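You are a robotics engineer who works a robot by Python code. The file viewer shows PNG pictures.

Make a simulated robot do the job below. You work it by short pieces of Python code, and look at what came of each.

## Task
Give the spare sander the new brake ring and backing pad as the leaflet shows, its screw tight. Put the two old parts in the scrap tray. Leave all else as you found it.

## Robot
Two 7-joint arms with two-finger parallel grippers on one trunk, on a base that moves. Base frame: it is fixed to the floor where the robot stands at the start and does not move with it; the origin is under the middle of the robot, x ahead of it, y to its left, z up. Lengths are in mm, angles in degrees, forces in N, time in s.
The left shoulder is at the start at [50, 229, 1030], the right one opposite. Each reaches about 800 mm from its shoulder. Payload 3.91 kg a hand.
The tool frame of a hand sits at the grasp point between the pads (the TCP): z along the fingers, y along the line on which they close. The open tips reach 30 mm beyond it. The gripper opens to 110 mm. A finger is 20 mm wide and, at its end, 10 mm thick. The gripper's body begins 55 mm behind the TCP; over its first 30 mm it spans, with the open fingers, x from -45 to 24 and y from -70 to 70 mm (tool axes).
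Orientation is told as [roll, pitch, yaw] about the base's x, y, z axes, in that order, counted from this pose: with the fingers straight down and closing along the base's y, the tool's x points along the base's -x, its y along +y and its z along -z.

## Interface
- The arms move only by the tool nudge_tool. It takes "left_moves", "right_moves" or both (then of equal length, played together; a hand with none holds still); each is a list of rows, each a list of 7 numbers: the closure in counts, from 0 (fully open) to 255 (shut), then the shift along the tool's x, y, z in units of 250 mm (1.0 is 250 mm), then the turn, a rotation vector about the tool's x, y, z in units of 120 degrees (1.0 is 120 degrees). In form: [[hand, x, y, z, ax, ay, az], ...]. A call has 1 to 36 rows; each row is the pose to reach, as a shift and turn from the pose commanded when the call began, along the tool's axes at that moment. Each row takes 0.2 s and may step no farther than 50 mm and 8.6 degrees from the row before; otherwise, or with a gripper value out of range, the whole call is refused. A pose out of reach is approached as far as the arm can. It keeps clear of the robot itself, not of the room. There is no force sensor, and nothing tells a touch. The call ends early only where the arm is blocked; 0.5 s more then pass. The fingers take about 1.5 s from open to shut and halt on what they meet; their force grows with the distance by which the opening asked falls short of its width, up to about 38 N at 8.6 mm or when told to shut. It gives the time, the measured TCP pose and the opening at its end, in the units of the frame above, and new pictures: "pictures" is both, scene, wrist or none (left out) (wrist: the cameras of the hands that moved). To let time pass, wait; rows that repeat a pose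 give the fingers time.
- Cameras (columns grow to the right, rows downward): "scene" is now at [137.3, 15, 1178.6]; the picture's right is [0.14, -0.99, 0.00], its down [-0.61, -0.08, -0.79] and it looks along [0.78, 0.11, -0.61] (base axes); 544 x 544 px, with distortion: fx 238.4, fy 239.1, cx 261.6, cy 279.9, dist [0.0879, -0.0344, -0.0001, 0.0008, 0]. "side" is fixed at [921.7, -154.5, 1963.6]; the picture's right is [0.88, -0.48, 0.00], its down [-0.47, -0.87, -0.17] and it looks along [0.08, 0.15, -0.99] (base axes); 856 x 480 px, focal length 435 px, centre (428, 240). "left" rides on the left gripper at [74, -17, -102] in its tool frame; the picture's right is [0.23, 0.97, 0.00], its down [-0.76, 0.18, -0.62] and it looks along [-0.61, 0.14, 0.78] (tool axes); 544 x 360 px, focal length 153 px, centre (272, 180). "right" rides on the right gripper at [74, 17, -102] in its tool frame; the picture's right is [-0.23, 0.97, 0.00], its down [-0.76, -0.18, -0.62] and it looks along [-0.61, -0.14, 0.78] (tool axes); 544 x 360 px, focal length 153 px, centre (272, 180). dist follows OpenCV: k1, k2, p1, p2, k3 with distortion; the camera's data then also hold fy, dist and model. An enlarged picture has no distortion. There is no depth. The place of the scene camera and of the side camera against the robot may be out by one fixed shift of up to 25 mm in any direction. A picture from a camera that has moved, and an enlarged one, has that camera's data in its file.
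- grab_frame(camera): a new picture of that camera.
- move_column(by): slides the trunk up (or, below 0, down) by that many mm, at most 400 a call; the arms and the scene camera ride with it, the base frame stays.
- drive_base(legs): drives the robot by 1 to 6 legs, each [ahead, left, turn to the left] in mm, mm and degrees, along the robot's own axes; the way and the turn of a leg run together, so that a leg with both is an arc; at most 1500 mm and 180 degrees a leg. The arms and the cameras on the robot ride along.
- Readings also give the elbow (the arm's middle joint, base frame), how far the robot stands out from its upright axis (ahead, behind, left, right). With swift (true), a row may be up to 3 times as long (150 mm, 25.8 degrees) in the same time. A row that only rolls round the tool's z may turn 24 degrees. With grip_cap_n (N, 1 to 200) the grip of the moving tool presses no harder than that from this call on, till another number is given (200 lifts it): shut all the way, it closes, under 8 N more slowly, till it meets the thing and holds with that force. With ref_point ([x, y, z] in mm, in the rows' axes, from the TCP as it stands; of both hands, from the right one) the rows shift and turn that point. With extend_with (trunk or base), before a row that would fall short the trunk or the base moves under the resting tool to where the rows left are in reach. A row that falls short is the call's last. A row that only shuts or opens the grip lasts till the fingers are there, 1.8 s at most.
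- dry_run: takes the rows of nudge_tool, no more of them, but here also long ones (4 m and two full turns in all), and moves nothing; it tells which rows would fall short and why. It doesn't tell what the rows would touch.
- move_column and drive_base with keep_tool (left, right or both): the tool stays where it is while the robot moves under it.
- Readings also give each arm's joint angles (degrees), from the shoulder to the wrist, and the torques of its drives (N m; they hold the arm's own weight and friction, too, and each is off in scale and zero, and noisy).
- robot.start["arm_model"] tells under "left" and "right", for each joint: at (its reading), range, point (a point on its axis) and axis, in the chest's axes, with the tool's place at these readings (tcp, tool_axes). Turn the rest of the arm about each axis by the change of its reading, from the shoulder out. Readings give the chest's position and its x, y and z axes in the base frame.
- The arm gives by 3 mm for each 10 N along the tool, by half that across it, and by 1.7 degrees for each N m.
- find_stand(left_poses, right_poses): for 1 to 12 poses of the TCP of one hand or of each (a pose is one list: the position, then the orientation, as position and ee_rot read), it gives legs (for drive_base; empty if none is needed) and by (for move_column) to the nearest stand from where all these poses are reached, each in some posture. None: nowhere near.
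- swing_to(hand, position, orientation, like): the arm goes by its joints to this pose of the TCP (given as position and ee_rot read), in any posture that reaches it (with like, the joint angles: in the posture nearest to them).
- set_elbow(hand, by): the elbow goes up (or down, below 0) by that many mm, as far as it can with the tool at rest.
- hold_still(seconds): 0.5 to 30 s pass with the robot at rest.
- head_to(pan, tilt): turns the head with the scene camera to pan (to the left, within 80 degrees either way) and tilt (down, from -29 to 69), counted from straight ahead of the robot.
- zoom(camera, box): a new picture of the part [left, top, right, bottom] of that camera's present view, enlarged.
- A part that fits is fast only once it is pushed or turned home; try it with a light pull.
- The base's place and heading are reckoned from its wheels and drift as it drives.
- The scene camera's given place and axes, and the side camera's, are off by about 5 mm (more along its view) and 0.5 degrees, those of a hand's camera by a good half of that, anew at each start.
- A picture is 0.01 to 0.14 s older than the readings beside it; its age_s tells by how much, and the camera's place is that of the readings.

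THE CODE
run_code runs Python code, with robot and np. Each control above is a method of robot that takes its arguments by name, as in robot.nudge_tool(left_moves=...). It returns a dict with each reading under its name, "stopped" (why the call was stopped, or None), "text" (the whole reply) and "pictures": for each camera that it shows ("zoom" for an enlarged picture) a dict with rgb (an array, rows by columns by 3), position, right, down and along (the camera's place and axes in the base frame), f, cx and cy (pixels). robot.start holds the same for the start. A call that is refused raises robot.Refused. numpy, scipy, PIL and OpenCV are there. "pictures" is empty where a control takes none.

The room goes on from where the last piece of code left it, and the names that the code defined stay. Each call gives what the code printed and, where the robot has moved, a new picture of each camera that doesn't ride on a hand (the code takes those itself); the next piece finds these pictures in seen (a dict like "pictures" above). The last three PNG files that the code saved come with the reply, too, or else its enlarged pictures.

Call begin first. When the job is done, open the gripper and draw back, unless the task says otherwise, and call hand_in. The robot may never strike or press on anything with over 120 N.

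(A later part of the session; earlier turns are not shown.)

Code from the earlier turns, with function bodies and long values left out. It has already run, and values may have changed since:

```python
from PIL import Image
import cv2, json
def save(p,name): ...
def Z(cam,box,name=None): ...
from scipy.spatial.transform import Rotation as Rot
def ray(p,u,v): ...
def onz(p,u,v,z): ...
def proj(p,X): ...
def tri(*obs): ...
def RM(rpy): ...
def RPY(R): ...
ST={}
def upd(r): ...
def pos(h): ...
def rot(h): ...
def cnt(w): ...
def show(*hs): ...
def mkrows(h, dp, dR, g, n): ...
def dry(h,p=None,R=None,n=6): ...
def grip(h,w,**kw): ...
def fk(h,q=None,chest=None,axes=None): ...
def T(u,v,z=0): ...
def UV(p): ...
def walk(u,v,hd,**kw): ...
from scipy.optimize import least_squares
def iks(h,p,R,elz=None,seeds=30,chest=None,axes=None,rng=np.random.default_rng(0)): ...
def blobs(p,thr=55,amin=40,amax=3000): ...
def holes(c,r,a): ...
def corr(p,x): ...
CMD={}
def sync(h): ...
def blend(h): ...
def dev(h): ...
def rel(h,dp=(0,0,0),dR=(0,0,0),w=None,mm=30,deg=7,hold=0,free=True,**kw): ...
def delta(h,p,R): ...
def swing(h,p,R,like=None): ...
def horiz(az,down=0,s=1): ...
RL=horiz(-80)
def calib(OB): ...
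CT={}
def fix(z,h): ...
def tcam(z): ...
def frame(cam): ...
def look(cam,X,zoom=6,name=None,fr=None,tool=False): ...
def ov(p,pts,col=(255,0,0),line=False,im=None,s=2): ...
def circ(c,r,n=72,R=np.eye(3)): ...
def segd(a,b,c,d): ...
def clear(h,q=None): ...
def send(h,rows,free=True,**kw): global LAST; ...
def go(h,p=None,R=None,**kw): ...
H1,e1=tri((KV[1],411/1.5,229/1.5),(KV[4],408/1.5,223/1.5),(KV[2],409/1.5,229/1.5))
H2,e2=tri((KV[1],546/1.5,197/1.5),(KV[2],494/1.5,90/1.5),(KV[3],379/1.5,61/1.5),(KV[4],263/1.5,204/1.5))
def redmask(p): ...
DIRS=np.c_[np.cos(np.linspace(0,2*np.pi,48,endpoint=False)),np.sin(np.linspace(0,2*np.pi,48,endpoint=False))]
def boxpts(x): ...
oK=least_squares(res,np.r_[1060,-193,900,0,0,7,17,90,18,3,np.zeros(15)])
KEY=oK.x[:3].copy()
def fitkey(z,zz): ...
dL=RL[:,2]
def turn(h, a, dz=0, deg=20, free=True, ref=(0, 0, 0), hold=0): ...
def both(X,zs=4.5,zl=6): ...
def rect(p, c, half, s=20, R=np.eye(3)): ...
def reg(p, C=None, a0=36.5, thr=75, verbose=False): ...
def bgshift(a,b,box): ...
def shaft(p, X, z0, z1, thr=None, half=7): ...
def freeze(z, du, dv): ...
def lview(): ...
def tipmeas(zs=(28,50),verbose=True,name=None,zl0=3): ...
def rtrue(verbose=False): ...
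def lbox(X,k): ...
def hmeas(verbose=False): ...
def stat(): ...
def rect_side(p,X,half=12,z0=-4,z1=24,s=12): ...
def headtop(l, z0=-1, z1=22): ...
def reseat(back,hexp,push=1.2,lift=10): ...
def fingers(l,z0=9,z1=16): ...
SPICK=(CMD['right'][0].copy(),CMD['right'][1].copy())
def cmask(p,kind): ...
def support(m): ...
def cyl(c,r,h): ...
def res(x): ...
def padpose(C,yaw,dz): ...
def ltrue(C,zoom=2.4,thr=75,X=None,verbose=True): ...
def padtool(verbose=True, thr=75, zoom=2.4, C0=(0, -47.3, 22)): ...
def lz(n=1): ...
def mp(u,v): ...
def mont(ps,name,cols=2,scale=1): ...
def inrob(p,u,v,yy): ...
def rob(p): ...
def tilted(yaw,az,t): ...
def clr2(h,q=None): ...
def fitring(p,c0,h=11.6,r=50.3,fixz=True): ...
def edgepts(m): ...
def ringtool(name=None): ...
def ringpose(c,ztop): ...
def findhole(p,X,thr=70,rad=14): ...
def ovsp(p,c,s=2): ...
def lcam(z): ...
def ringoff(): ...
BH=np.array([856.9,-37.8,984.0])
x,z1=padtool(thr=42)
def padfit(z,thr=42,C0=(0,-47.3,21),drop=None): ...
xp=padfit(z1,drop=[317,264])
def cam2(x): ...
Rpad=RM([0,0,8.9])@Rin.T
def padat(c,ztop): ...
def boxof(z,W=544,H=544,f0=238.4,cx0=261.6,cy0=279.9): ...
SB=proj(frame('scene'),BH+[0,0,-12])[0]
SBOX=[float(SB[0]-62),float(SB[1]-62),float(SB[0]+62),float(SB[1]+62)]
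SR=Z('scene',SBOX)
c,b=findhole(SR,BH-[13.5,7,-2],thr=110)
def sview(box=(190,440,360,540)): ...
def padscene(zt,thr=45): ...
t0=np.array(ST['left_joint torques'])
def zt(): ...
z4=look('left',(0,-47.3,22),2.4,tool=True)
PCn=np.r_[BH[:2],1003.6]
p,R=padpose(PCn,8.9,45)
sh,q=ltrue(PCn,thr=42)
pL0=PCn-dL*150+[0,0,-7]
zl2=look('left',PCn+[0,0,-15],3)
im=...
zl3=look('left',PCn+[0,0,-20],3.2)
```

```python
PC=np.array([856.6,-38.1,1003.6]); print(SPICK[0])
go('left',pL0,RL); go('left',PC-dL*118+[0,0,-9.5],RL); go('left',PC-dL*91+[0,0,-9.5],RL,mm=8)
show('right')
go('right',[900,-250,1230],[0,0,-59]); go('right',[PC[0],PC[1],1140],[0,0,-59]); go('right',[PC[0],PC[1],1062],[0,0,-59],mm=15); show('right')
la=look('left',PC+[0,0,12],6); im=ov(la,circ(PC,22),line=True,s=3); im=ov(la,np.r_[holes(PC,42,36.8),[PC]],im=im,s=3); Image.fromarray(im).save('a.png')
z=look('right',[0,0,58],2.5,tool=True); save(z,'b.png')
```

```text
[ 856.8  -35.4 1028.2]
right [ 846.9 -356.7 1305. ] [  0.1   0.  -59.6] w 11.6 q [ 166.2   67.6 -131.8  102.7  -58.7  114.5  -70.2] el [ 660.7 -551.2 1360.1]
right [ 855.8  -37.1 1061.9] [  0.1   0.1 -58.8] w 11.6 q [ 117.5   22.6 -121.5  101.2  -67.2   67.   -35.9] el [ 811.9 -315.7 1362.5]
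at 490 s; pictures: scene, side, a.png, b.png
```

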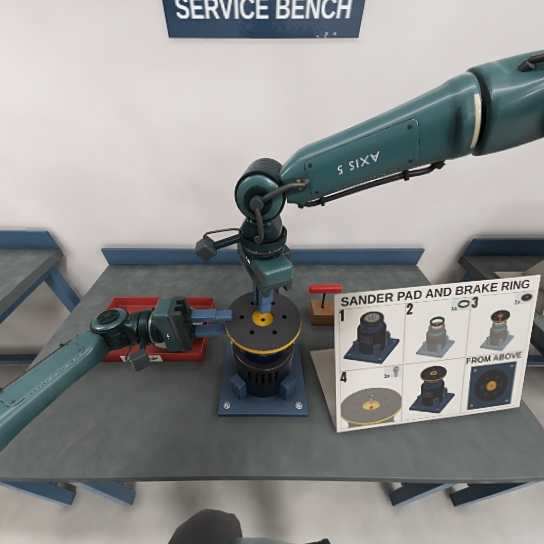

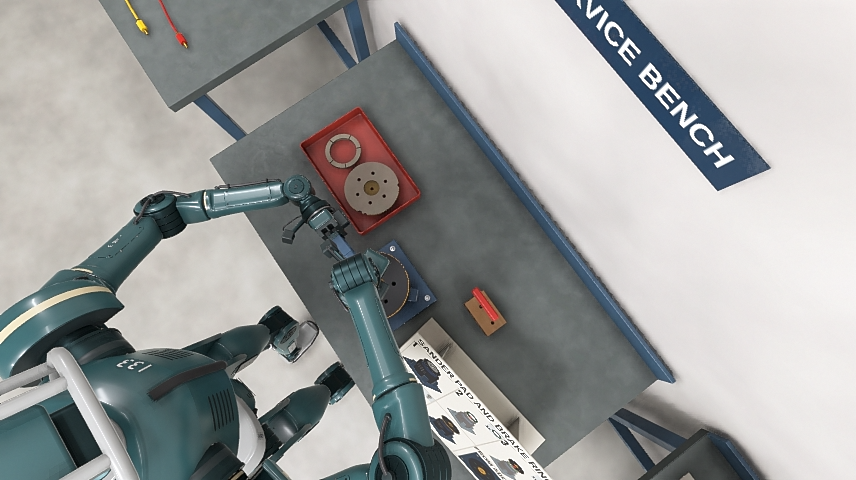

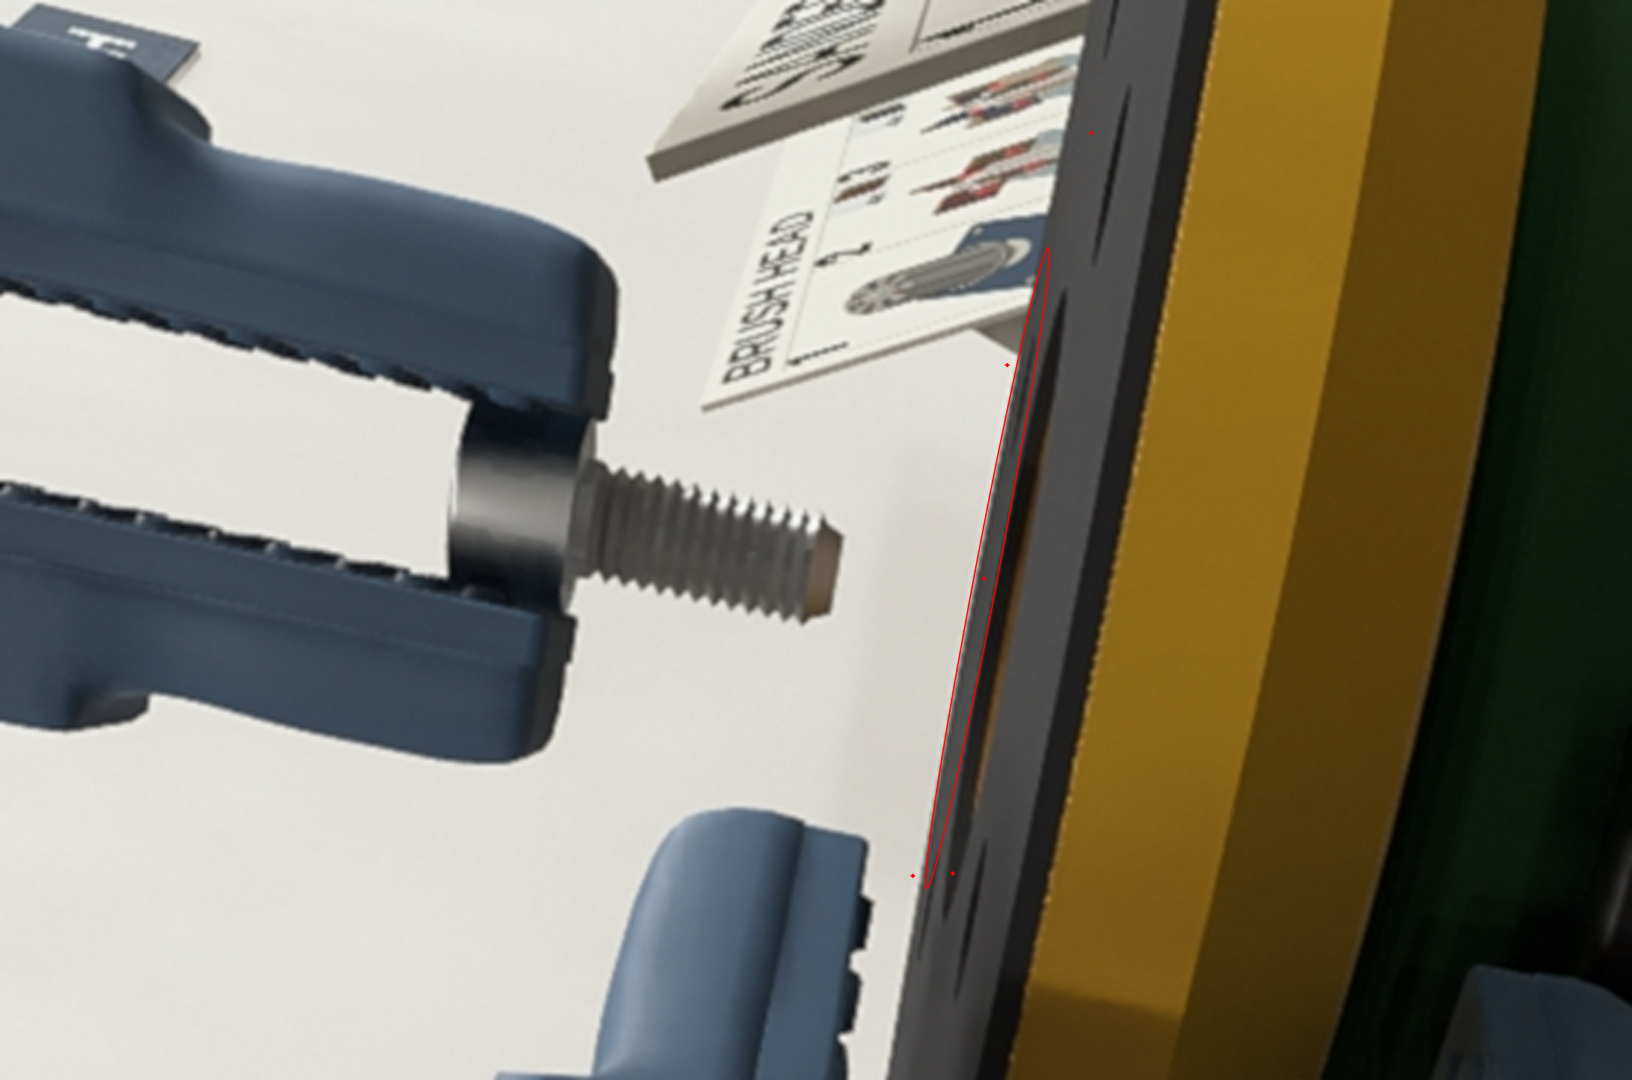

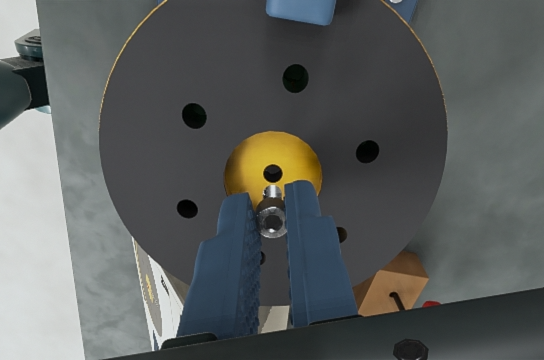

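```python
LF=freeze(la,16.5/3,36/3); LREF=Z('left',[float(x) for x in LF['box']])
d=PC-LF['position']; d[2]=0; d/=np.linalg.norm(d); nL=np.array([-d[1],d[0],0]); print(nL)
def lview():
    z=Z('left',[float(x) for x in LF['box']]); z.update({k:LF[k] for k in('position','right','down','along')})
    sh=bgshift(LREF,z,(345,0,545,250)); z['cx']+=sh[0]*0.75; z['cy']+=sh[1]*0.75; z['sh']=sh; return z
def shank(l,z0,z1):
    im=rect_side(l,PC.copy(),half=9,z0=z0-8,z1=z1,s=20).astype(float).min(2); im[:,:44]=255; im[:14]=255
    bg=np.median(im[20:,-25:]); m=im<bg-28; rows=[]
    for i in range(20,int((z1-z0)*20)):
        k=np.where(m[i])[0]
        if len(k)>90: rows.append((z1-i/20,9-(k[0]+k[-1]+1)/40,(k[-1]-k[0])/20))
    rows=np.array(rows); col=m[:,int((9-rows[:,1].mean())*20)-20:int((9-rows[:,1].mean())*20)+20].mean(1)>0.5
    i=20
    while i<len(col) and col[i:i+6].any(): i+=1
    return round(rows[:,1].mean(),2),round(float(np.degrees(np.polyfit(rows[:,0],rows[:,1],1)[0])),1),round(rows[:,2].mean(),1),z1-i/20
def rtrue(verbose=False,drop=True):
    R=CMD['right'][1]; t,Rc=CT['right']
    z=look('right',R.T@(PC-CMD['right'][0]),2.3,tool=True)
    z['position']=CMD['right'][0]+R@t; z['right'],z['down'],z['along']=(R@Rc).T
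    b=blobs(z,42,60); W=np.array([onz(z,u,v,PC[2]) for u,v,a in b]); k=np.abs(np.linalg.norm(W[:,:2]-PC[:2],axis=1)-42)<5; b=b[k];W=W[k]
    ex=np.array([cv2.contourArea(proj(z,circ(w_,4.5,36)).astype(np.float32)) for w_ in W]); ratio=b[:,2]/ex; k=ratio>0.92*np.max(ratio); b=b[k];W=W[k]
    ang=np.degrees(np.arctan2(W[:,1]-PC[1],W[:,0]-PC[0])); a=np.degrees(np.angle(np.exp(1j*np.radians(ang*6)).sum()))/6; idx=np.round((ang-a)/60).astype(int)%6
    def f(x):
        q=dict(z); q['position']=z['position']+x[:3]; return np.r_[(proj(q,holes(PC,42,x[3])[idx])-b[:,:2]).ravel(),x[:3]/100]
    o=least_squares(f,[0,0,0,a])
    if verbose: print('rtrue n',len(b),o.x.round(2).tolist(),round(float(np.sqrt(np.mean(o.fun**2))),2))
    return CMD['right'][0]+o.x[:3],z,o.x[3]%60
A=[];M=[]
for a in (0,-60,-60):
    if a: turn('right',a)
    l=lview(); P,z,pa=rtrue(True); sk=shank(l,15,27); print(RPY(CMD['right'][1])[2].round(1),l['sh'],sk,'tcp off',(P-PC).round(2),'n',round((P-PC)@nL,2)); M.append((CMD['right'][1].copy(),sk[0]-(P-PC)@nL,P[2]-PC[2]-sk[3]))
    A.append(rect_side(l,PC.copy(),half=20,z1=44,s=10))
x,*_=np.linalg.lstsq(np.array([[nL@R[:,0],nL@R[:,1]] for R,_,_ in M]),np.array([m[1] for m in M]),rcond=None); print('screw in tool',x,[m[1:] for m in M])
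mont(A,'a.png',cols=3); show('right')
```

```text
[0.9 0.5 0. ]
rtrue n 4 [-0.29, 0.36, 0.1, -23.57] 0.01
-59.0 [-0. -0.] (np.float64(-0.18), -3.6, np.float64(7.5), 11.65) tcp off [-0.5  0.6 58.5] n -0.11
rtrue n 4 [0.97, -0.01, 0.73, -23.31] 0.04
1.0 [-0.5  6.1] (np.float64(0.34), -1.3, np.float64(7.1), 12.55) tcp off [ 0.8  0.2 59.5] n 0.86
rtrue n 4 [-0.06, 0.64, -0.19, -23.62] 0.05
61.1 [-3.7  8.1] (np.float64(-0.44), -0.9, np.float64(7.1), 11.55) tcp off [-0.2  0.8 58.7] n 0.26
screw in tool [0.7 0. ] [(np.float64(-0.07488834107129769), np.float64(46.82148284924231)), (np.float64(-0.5185193938599946), np.float64(46.89565046721607)), (np.float64(-0.6950365279231355), np.float64(47.14096624979909))]
right [ 856.4  -38.3 1063.3] [ 0.  -0.2 61.3] w 11.6 q [ 109.6   26.5 -111.   101.4  -74.9   75.1 -153.3] el [ 828.  -328.2 1327.4]
at 492 s; pictures: scene, side, a.png
```

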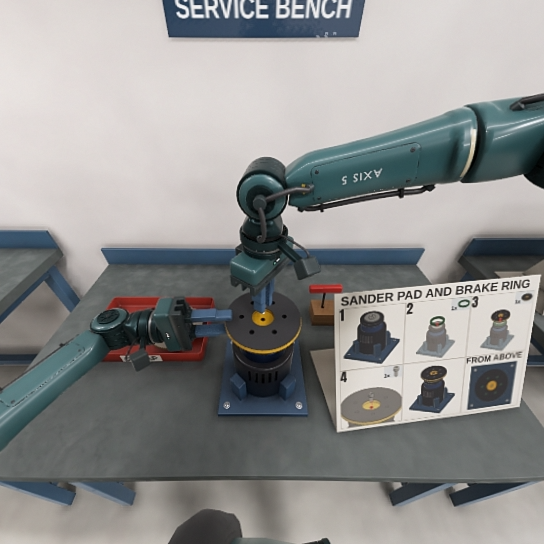

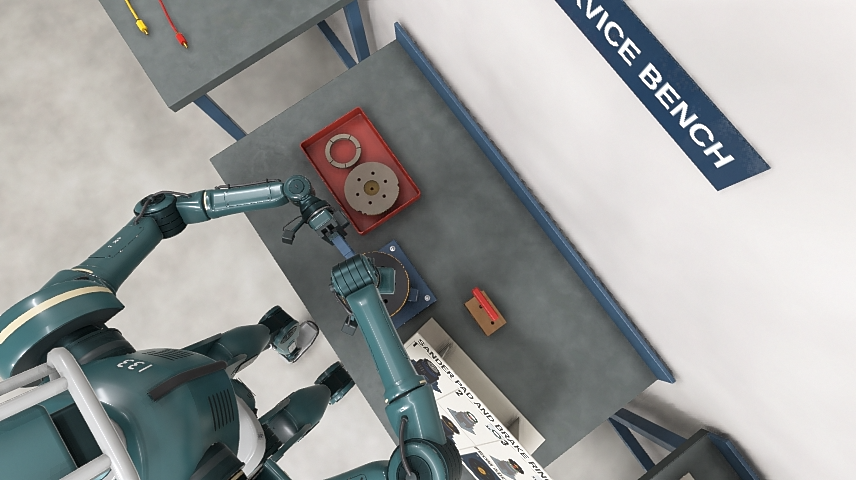

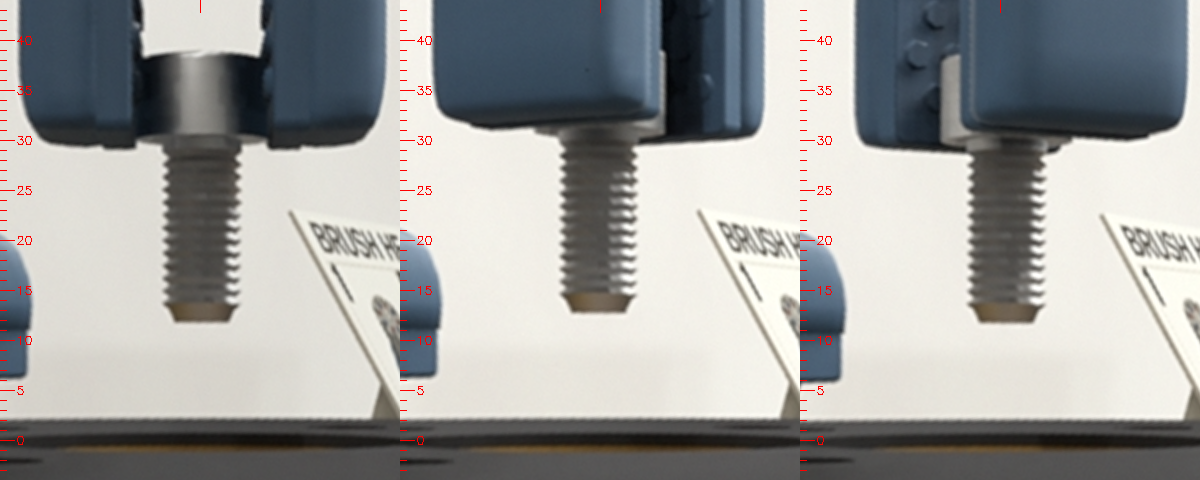

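```python
def lview():
    z=Z('left',[float(x) for x in LF['box']]); z.update({k:LF[k] for k in('position','right','down','along')})
    sh=bgshift(LREF,z,(225,0,345,100)); z['sh']=sh
    if np.linalg.norm(sh)<6: z['cx']+=sh[0]*1.3; z['cy']+=sh[1]*1.3
    return z
l=lview(); P,z,pa=rtrue(True); sk=shank(l,15,27); print(l['sh'],sk,(P-PC).round(2),(P-PC)@nL)
SREF=np.array([-0.6,0,47.0])
def screwoff(v=True):
    P,z,pa=rtrue(v); o_=P+CMD['right'][1]@SREF-PC; return o_,z
o_,z=screwoff(); rel('right',[-o_[0],-o_[1],-(o_[2]+6.5)],mm=4,free=False)
for i in range(3):
    o_,z=screwoff(); print(o_.round(2))
    if np.linalg.norm(o_[:2])<0.4: break
    rel('right',[-o_[0]*0.9,-o_[1]*0.9,0],free=False)
z6=look('right',[0,0,42],6,tool=True); s=look('scene',PC,6); l=lview()
mont([z6,rect_side(l,PC.copy(),half=24,z1=32,s=10),s],'a.png',cols=3,scale=1.2)
```

```text
rtrue n 4 [-0.06, 0.65, -0.21, -23.64] 0.05
[-0.4  0.7] (np.float64(0.51), -2.6, np.float64(7.4), 11.85) [-0.2  0.8 58.7] 0.2600850769526097
rtrue n 4 [-0.06, 0.65, -0.21, -23.65] 0.06
rtrue n 4 [-0.59, 1.38, -0.85, -23.31] 0.04
[-0.5  0.7 -7.1]
rtrue n 4 [-0.75, 1.1, -0.04, -23.28] 0.05
[-0.2 -0.2 -6.3]
at 494 s; pictures: scene, side, a.png
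```

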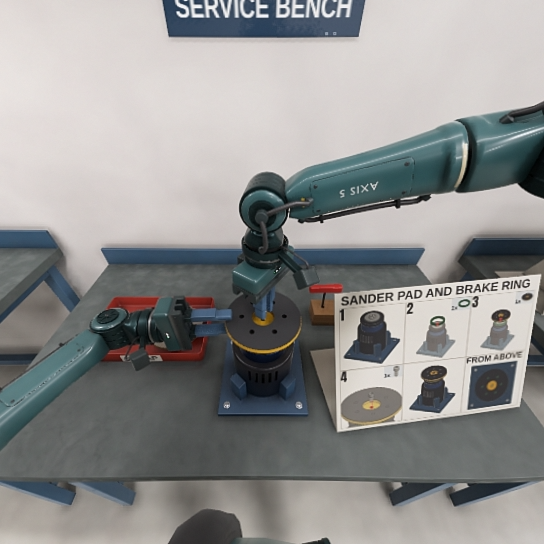

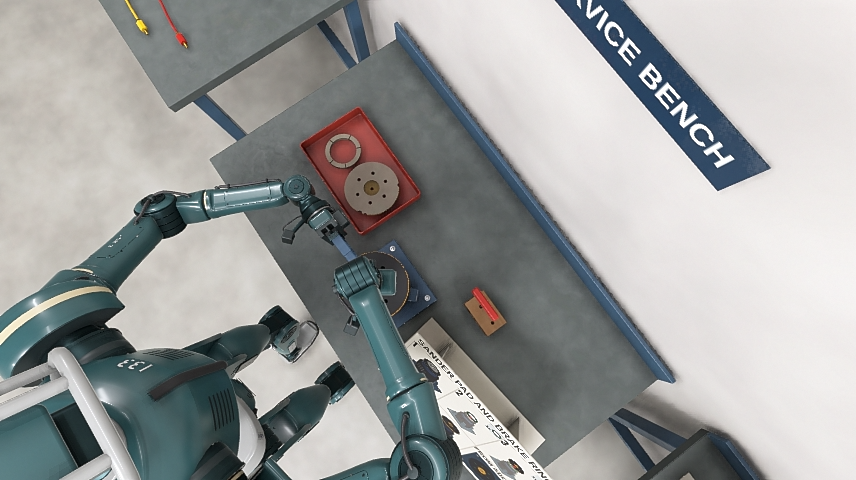

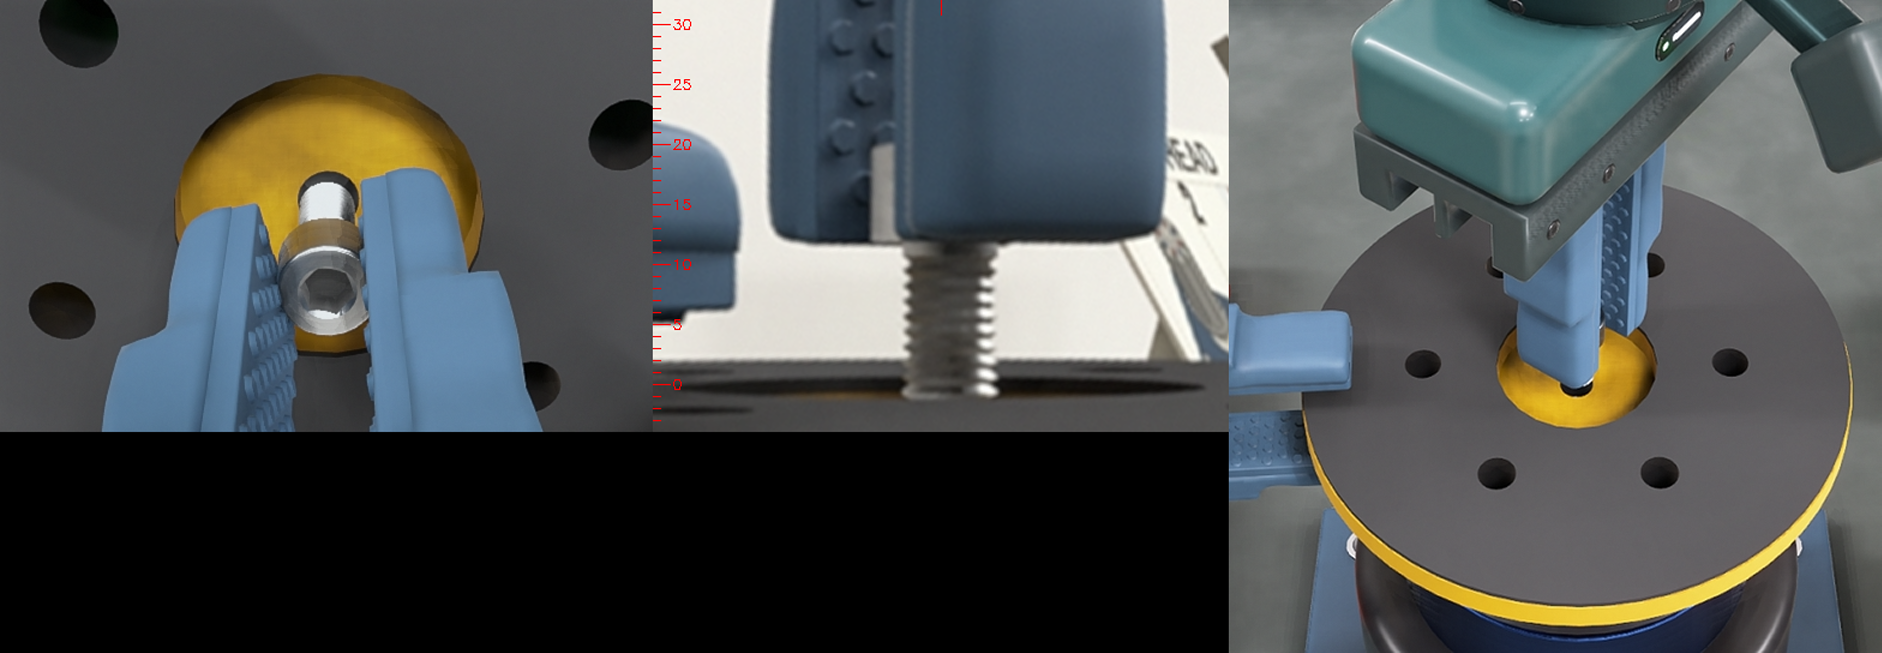

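```python
rel('right',0.5*nL,free=False); o0,z=screwoff(False); c0=CMD['right'][0][2]-o0[2]; print(o0)
for d in (3,2,2,3,3,2,2,1):
    rel('right',[0,0,-d],mm=1,free=False); o_,z=screwoff(False); lag=o_[2]-(CMD['right'][0][2]-c0); print(o_.round(2),'lag',round(lag,2),ST['right_gripper_width'])
    if lag>1.5: break
z6=look('right',[0,0,32],6,tool=True); l=lview()
mont([z6,rect_side(l,PC.copy(),half=24,z1=32,s=10)],'a.png',cols=3,scale=1.5)
```

```text
[ 0.9 -0.3 -6.1]
[ 0.8 -0.3 -8.4] lag 0.67 11.6
[  1.5  -0.1 -10.6] lag 0.43 11.6
[  0.5  -0.3 -12.8] lag 0.21 11.6
[  0.7  -0.4 -15.7] lag 0.34 11.6
[ -0.3  -0.5 -18.3] lag 0.79 11.6
[  0.4  -0.5 -19.5] lag 1.55 11.6
at 499 s; pictures: scene, side, a.png
```

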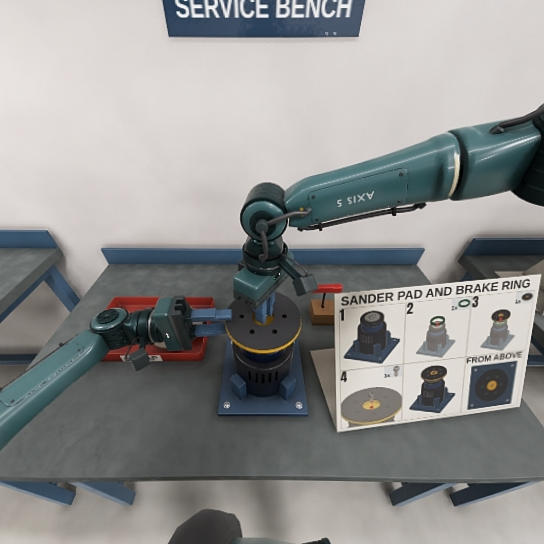

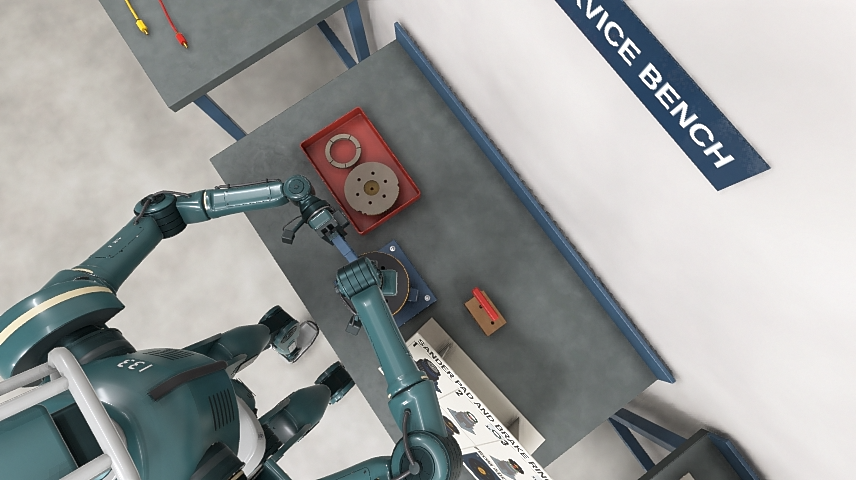

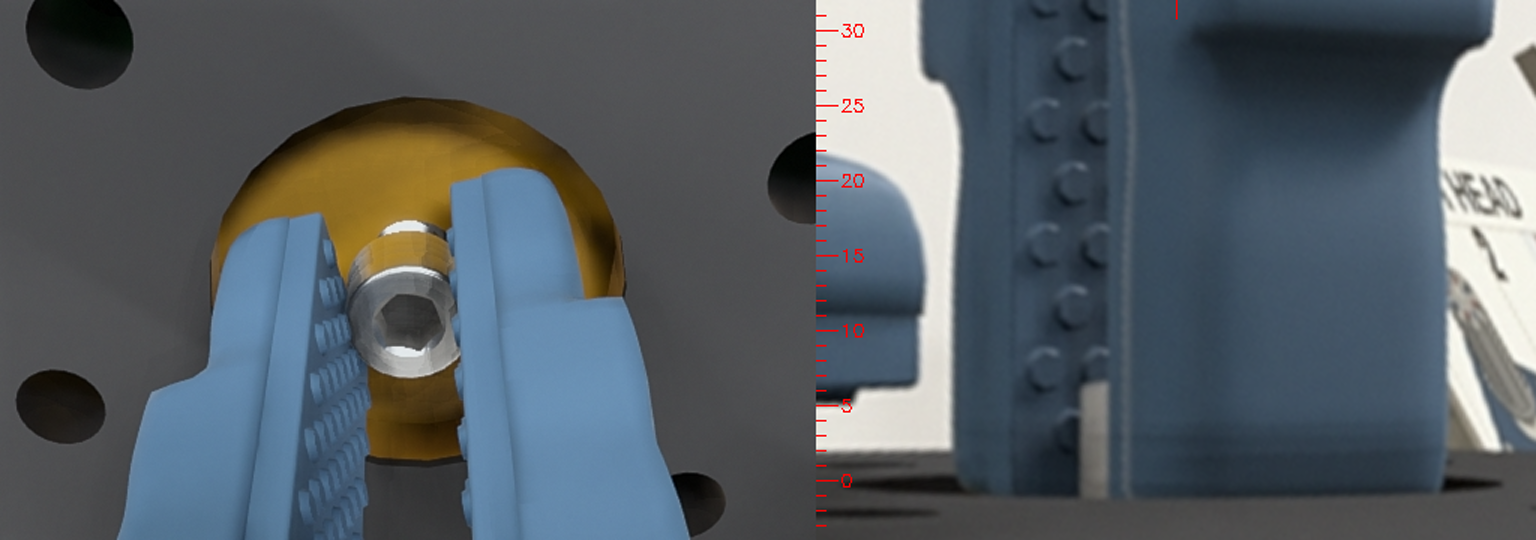

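```python
rel('right',[-0.3,0.4,0],free=False); A=[]
for d in (1.2,1.2,1.2,1):
    rel('right',[0,0,-d],mm=1,free=False); o_,z=screwoff(False); lag=o_[2]-(CMD['right'][0][2]-c0); print(o_.round(2),'lag',round(lag,2),ST['right_gripper_width'],ST['right_joint torques'])
    A.append(rect_side(lview(),PC.copy(),half=16,z1=20,s=12))
    if lag>2.3: break
mont(A,'a.png',cols=4)
```

```text
[  0.2   0.6 -21.3] lag 0.99 11.6 [12.83, -0.62, 6.09, -1.08, -0.02, -0.15, 0.04]
[  0.3   0.5 -22.3] lag 1.17 11.6 [12.81, -0.74, 6.16, -0.81, 0.07, -0.18, 0.03]
[  0.3   0.5 -22.2] lag 2.44 11.6 [10.68, -1.7, 5.6, -0.06, 0.39, -0.61, 0.03]
at 502 s; pictures: scene, side, a.png
```

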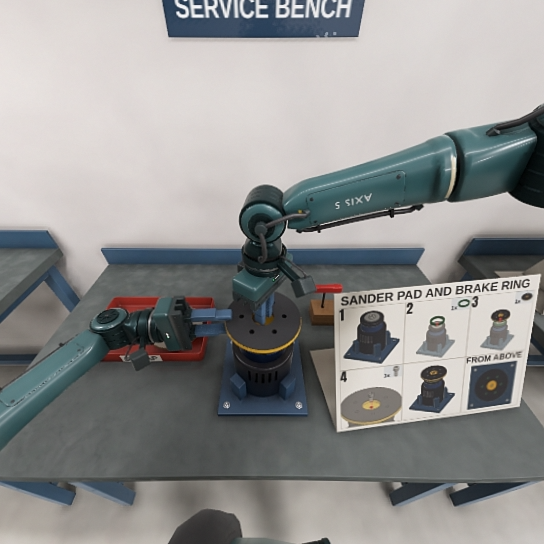

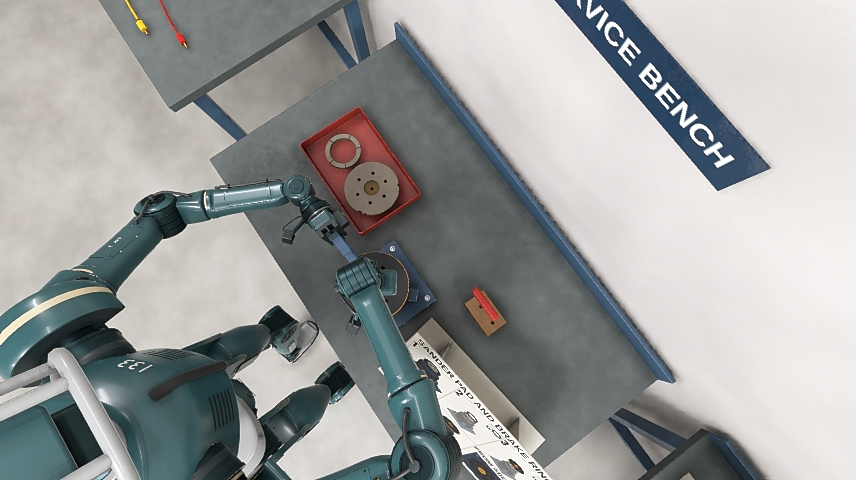

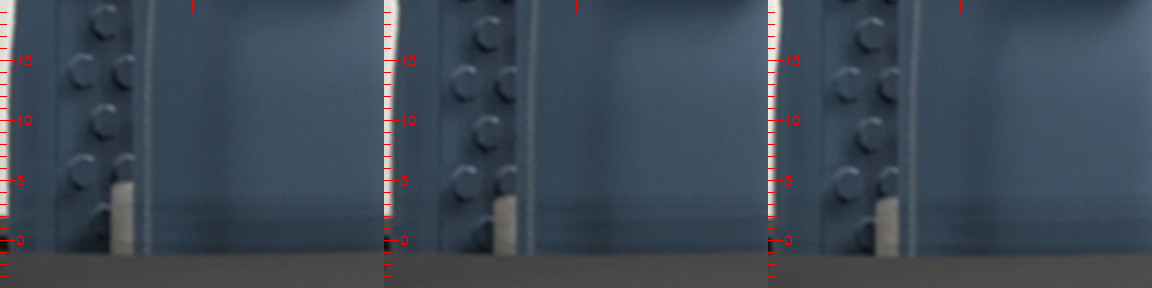

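```python
for a in (30,30,60,60,60,60):
    turn('right',a,dz=a/360*1.25,free=False,ref=[SREF[0],SREF[1],0],deg=10); P,z,pa=rtrue(); o_=P+CMD['right'][1]@SREF-PC
    print(round(RPY(CMD['right'][1])[2],1),o_.round(2),'lag',round(o_[2]-(CMD['right'][0][2]-c0),2),'pad',round(pa,1),'t7',ST['right_joint torques'][6],ST['right_gripper_width'],ST['right_joint angles'][6])
    if abs(ST['right_joint torques'][6])>0.2: break
z6=look('right',[0,0,32],6,tool=True); l=lview()
mont([z6,rect_side(l,PC.copy(),half=24,z1=32,s=10)],'a.png',cols=3,scale=1.5)
```

```text
31.1 [  0.7   0.4 -22.5] lag 2.31 pad 36.3 t7 0.03 11.6 -122.6
1.1 [  0.8   0.1 -22.5] lag 2.42 pad 36.2 t7 0.02 11.6 -93.0
-58.9 [  0.6  -0.8 -22.8] lag 2.24 pad 36.5 t7 0.06 11.6 -34.4
-118.9 [ -0.1  -0.9 -23.1] lag 2.24 pad 36.5 t7 0.06 11.6 23.9
-178.9 [ -0.7  -0.3 -23.3] lag 2.17 pad 36.4 t7 0.03 11.6 83.0
121.1 [ -0.4   0.4 -23.7] lag 1.98 pad 36.4 t7 0.02 11.6 142.8
at 510 s; pictures: scene, side, a.png
```

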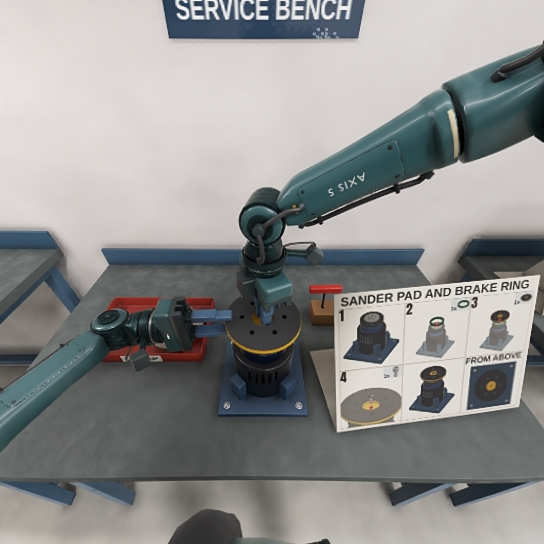

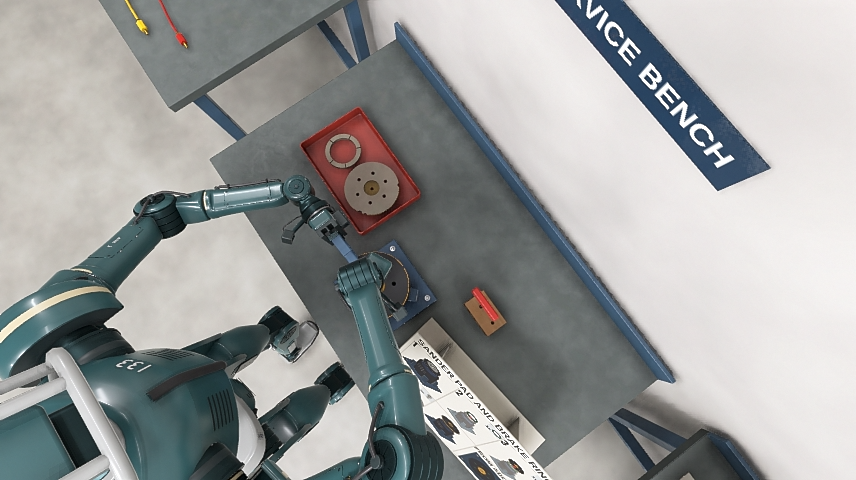

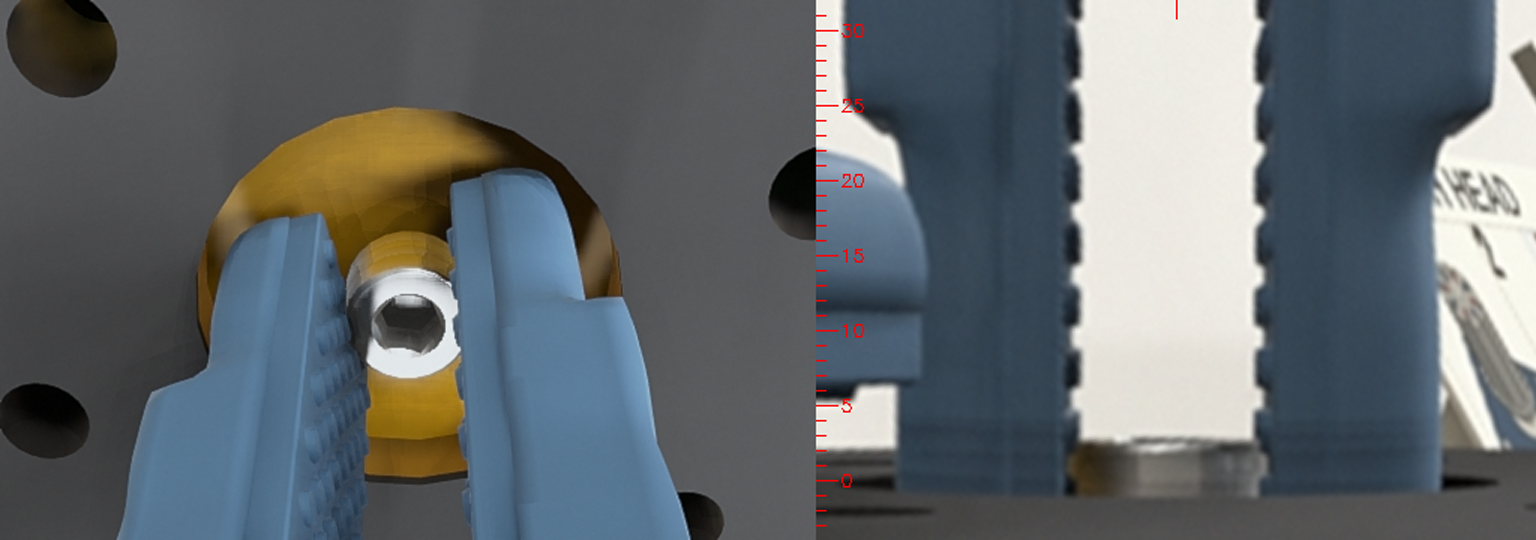

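```python
rel('right',[0,0,1.2],free=False); grip('right',15.6,grip_cap_n=200); rel('right',[0,0,14],mm=2,free=False); rel('right',[0,0,10],w=50)
def hexview(zt):
    R=CMD['right'][1]; P,z,pa=rtrue(True); t,Rc=CT['right']
    v=look('right',R.T@(PC-P),6,tool=True); v['position']=P+R@t; v['right'],v['down'],v['along']=(R@Rc).T
    return rect(v,PC+[0,0,zt],8,s=28)
H=[hexview(2.6)]
turn('right',-90); H.append(hexview(2.6)); turn('right',-114.6); H.append(hexview(2.6)); show('right')
def hexov(im,a,col=(255,0,0)):
    im=im.copy(); n=im.shape[0]
    for k in range(6):
        t=np.radians(a+60*k); p=lambda r:(int(n/2-r*28*np.sin(t)),int(n/2-r*28*np.cos(t))); cv2.line(im,p(4.8),p(7.8),col,1,cv2.LINE_AA)
    return im
mont([hexov(h,0) for h in H],'a.png',cols=3,scale=1.3)
```

```text
rtrue n 4 [-1.21, 2.18, 1.34, -24.63] 0.07
rtrue n 4 [-0.78, -0.55, -0.35, -24.63] 0.08
rtrue n 4 [0.58, -0.22, 0.06, -24.47] 0.06
right [ 860.1  -39.1 1051.5] [ -0.1   0.2 -34.4] w 49.9 q [ 105.7   27.3 -108.9  101.1  -78.1   76.2  -57.2] el [ 829.6 -331.3 1308.8]
at 516 s; pictures: scene, side, a.png
```

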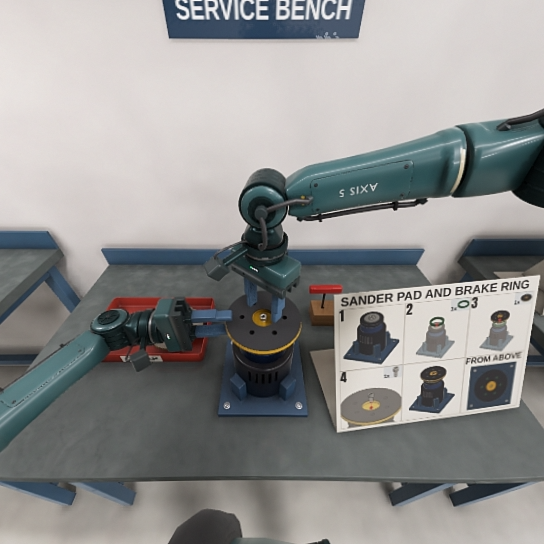

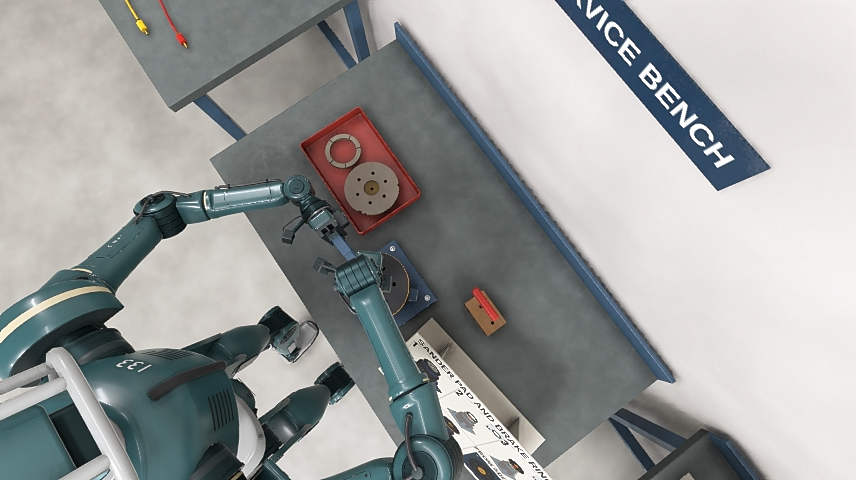

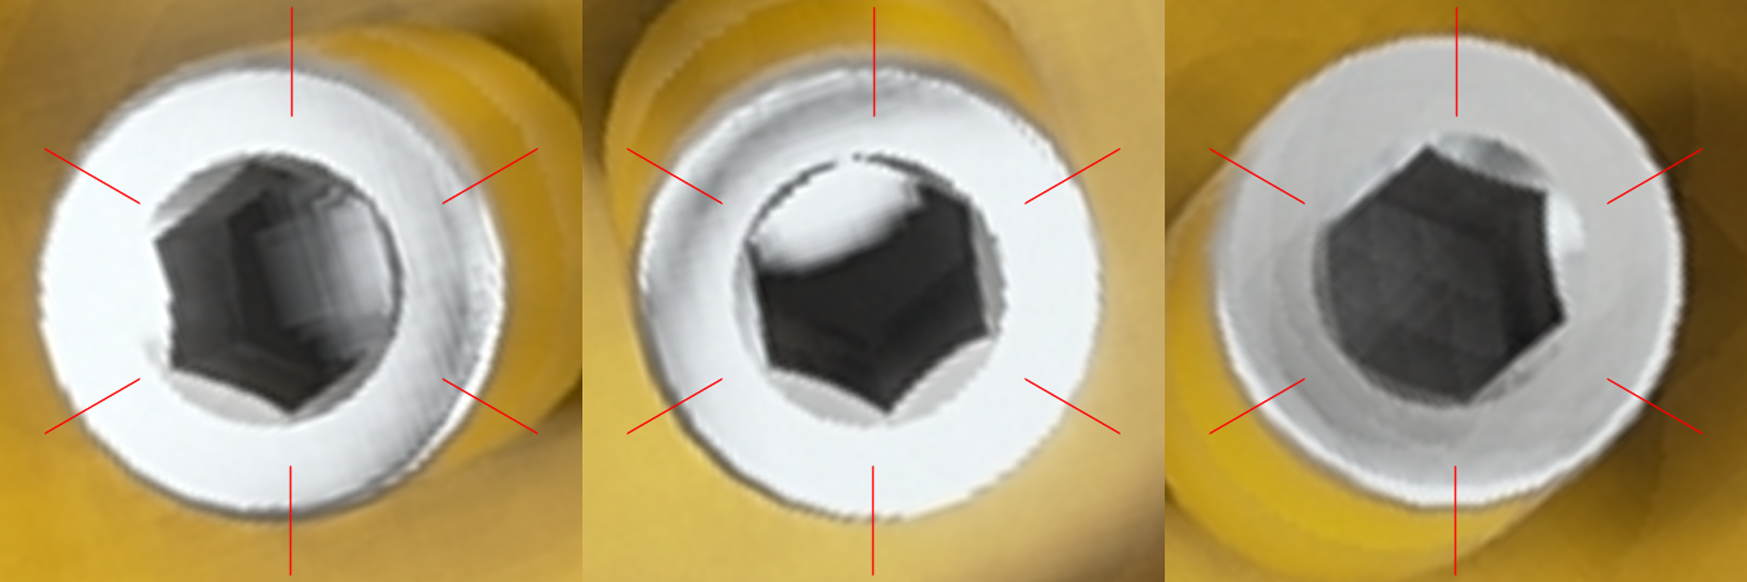

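```python
rel('right',[0,0,70]); go('right',[1057,-195,1120],[0,0,-83.5]); print(clear('right'))
go('right',[1057,-195,985],[0,0,-83.5]); KV=[look('right',KEY-[0,0,25],3)]
for p,yaw in [([1070,-195,985],-173),([1057,-195,985],-220),([1057,-195,985],-130),([1050,-195,985],-5)]:
    go('right',p,[0,0,yaw]); KV.append(look('right',KEY-[0,0,25],3)); print(clear('right'),ST['right_joint angles'][6])
SUP=[support(redmask(p)) for p in KV]
def res(x):
    P=boxpts(np.r_[x[:6],oK.x[6:10]]); out=[]
    for k,(p,s) in enumerate(zip(KV,SUP)):
        n=x[6+3*k:9+3*k]; out+=[((proj(p,P+n)@DIRS.T).max(0)-s)/1.5,n/0.7]
    return np.concatenate(out)
oK2=least_squares(res,np.r_[KEY,0,0,7,np.zeros(15)]); print(oK2.x[:6].round(2).tolist(),oK2.cost,oK2.x[6:])
mont(KV[1:],'a.png',scale=1.5)
```

```text
[290, 263, 169]
[237, 171, 165] 31.3
[252, 174, 153] 81.0
[238, 168, 154] -7.8
[229, 162, 149] -130.7
[1060.01, -192.71, 901.77, -1.88, 2.1, 6.0] 203.69434053569842 [ 0.  -0.4  1.5  0.4 -0.  -1.6  0.2  0.1  1.8 -1.5  0.7 -2.2  0.8 -0.3  0.6]
at 532 s; pictures: scene, side, a.png
```

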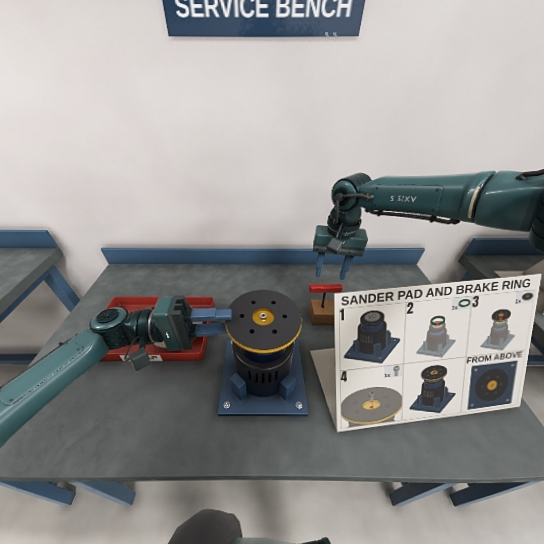

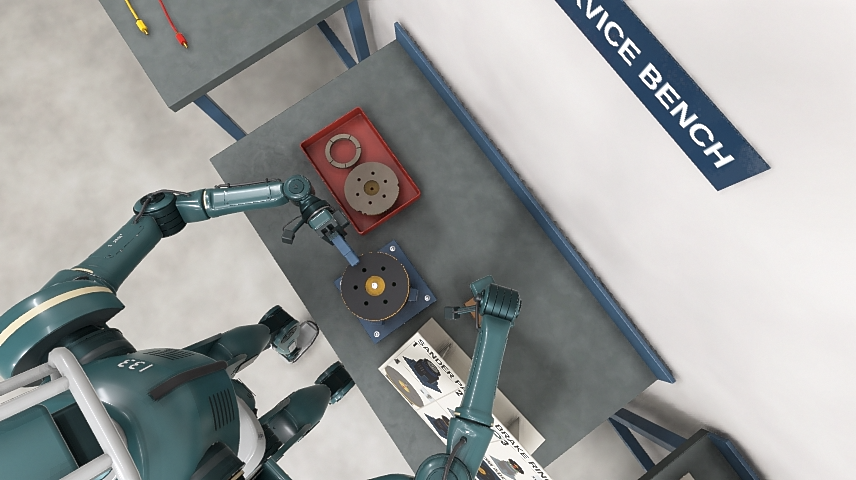

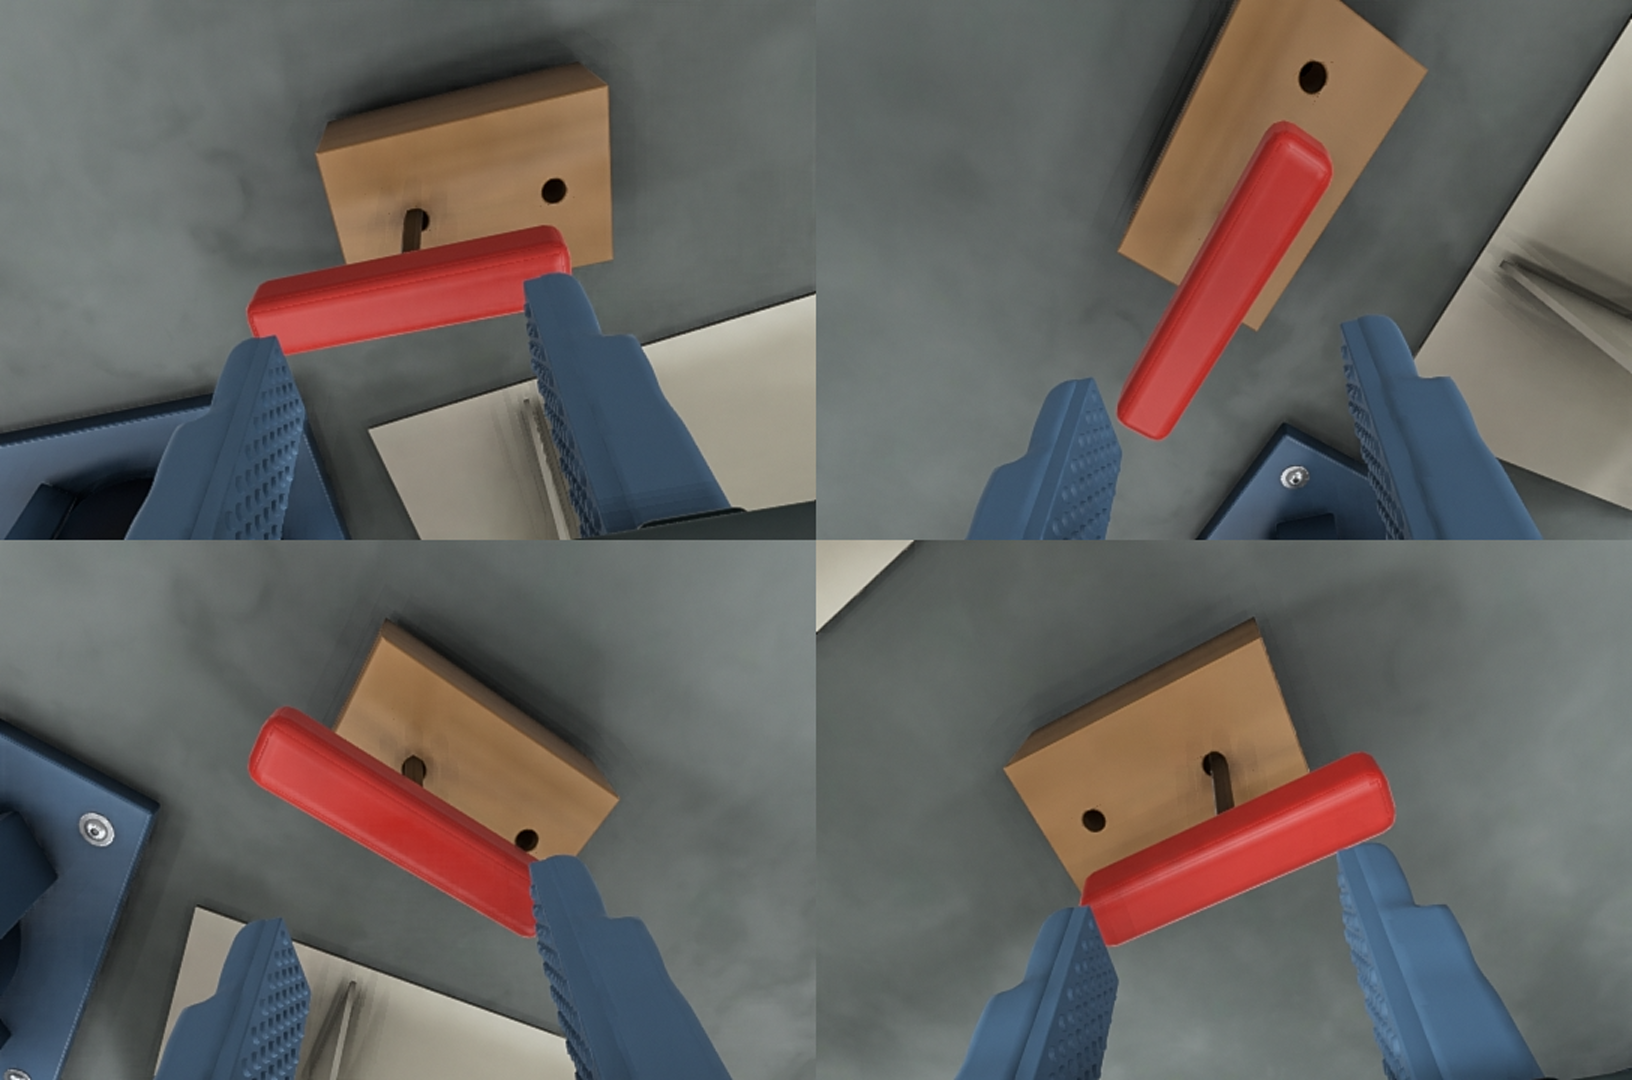

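```python
oK2=least_squares(res,np.r_[KEY,0,0,7,np.zeros(15)],loss='cauchy',f_scale=0.5); print(oK2.x[:6].round(2).tolist(),oK2.cost,oK2.x[6:])
H2b,e2=tri((KV[1],553/1.5,191/1.5),(KV[2],496/1.5,77/1.5),(KV[3],526/1.5,299/1.5),(KV[4],277/1.5,280/1.5)); H1b=H1+(H2b-H2); print(H2b,e2,H1b)
kx=oK2.x[:6]; Rk=Rot.from_euler('xyz',kx[3:6],degrees=True).as_matrix(); print('axis',Rk[:,2]*100,'at block top',kx[:3]-Rk[:,2]*(kx[2]-832.5))
Rh=Rk@RM([0,0,-90]); ph=kx[:3]+Rk[:,2]*9.5; print(RPY(Rh))
go('right',[ph[0],ph[1],985],[0,0,-83.5]); go('right',ph+Rk[:,2]*35,Rh); go('right',ph,Rh,mm=10); print(clear('right'))
z=look('right',[0,0,15],2.5,tool=True); x,c=fitkey(z,9.5); print(x,c); save(z,'a.png')
```

```text
[1060.53, -193.0, 903.33, -1.93, 2.87, 6.1] 20.45682838915134 [-0.4 -0.   0.4  0.3 -0.3 -0.1 -0.2  0.2  1.1 -0.   0.6 -0.   0.2 -0.1 -0.7]
[1061.6 -246.   831.8] [0.5, 0.7, 0.7, 0.4] [1056.1 -196.7  832. ]
axis [ 4.6  3.9 99.8] at block top [1057.3 -195.7  832.6]
[ -2.9  -1.9 -83.8]
[190, 115, 166]
[-0.1 -1.8  0.4  9.5] 0.9333699113402842
at 537 s; pictures: scene, side, a.png
```

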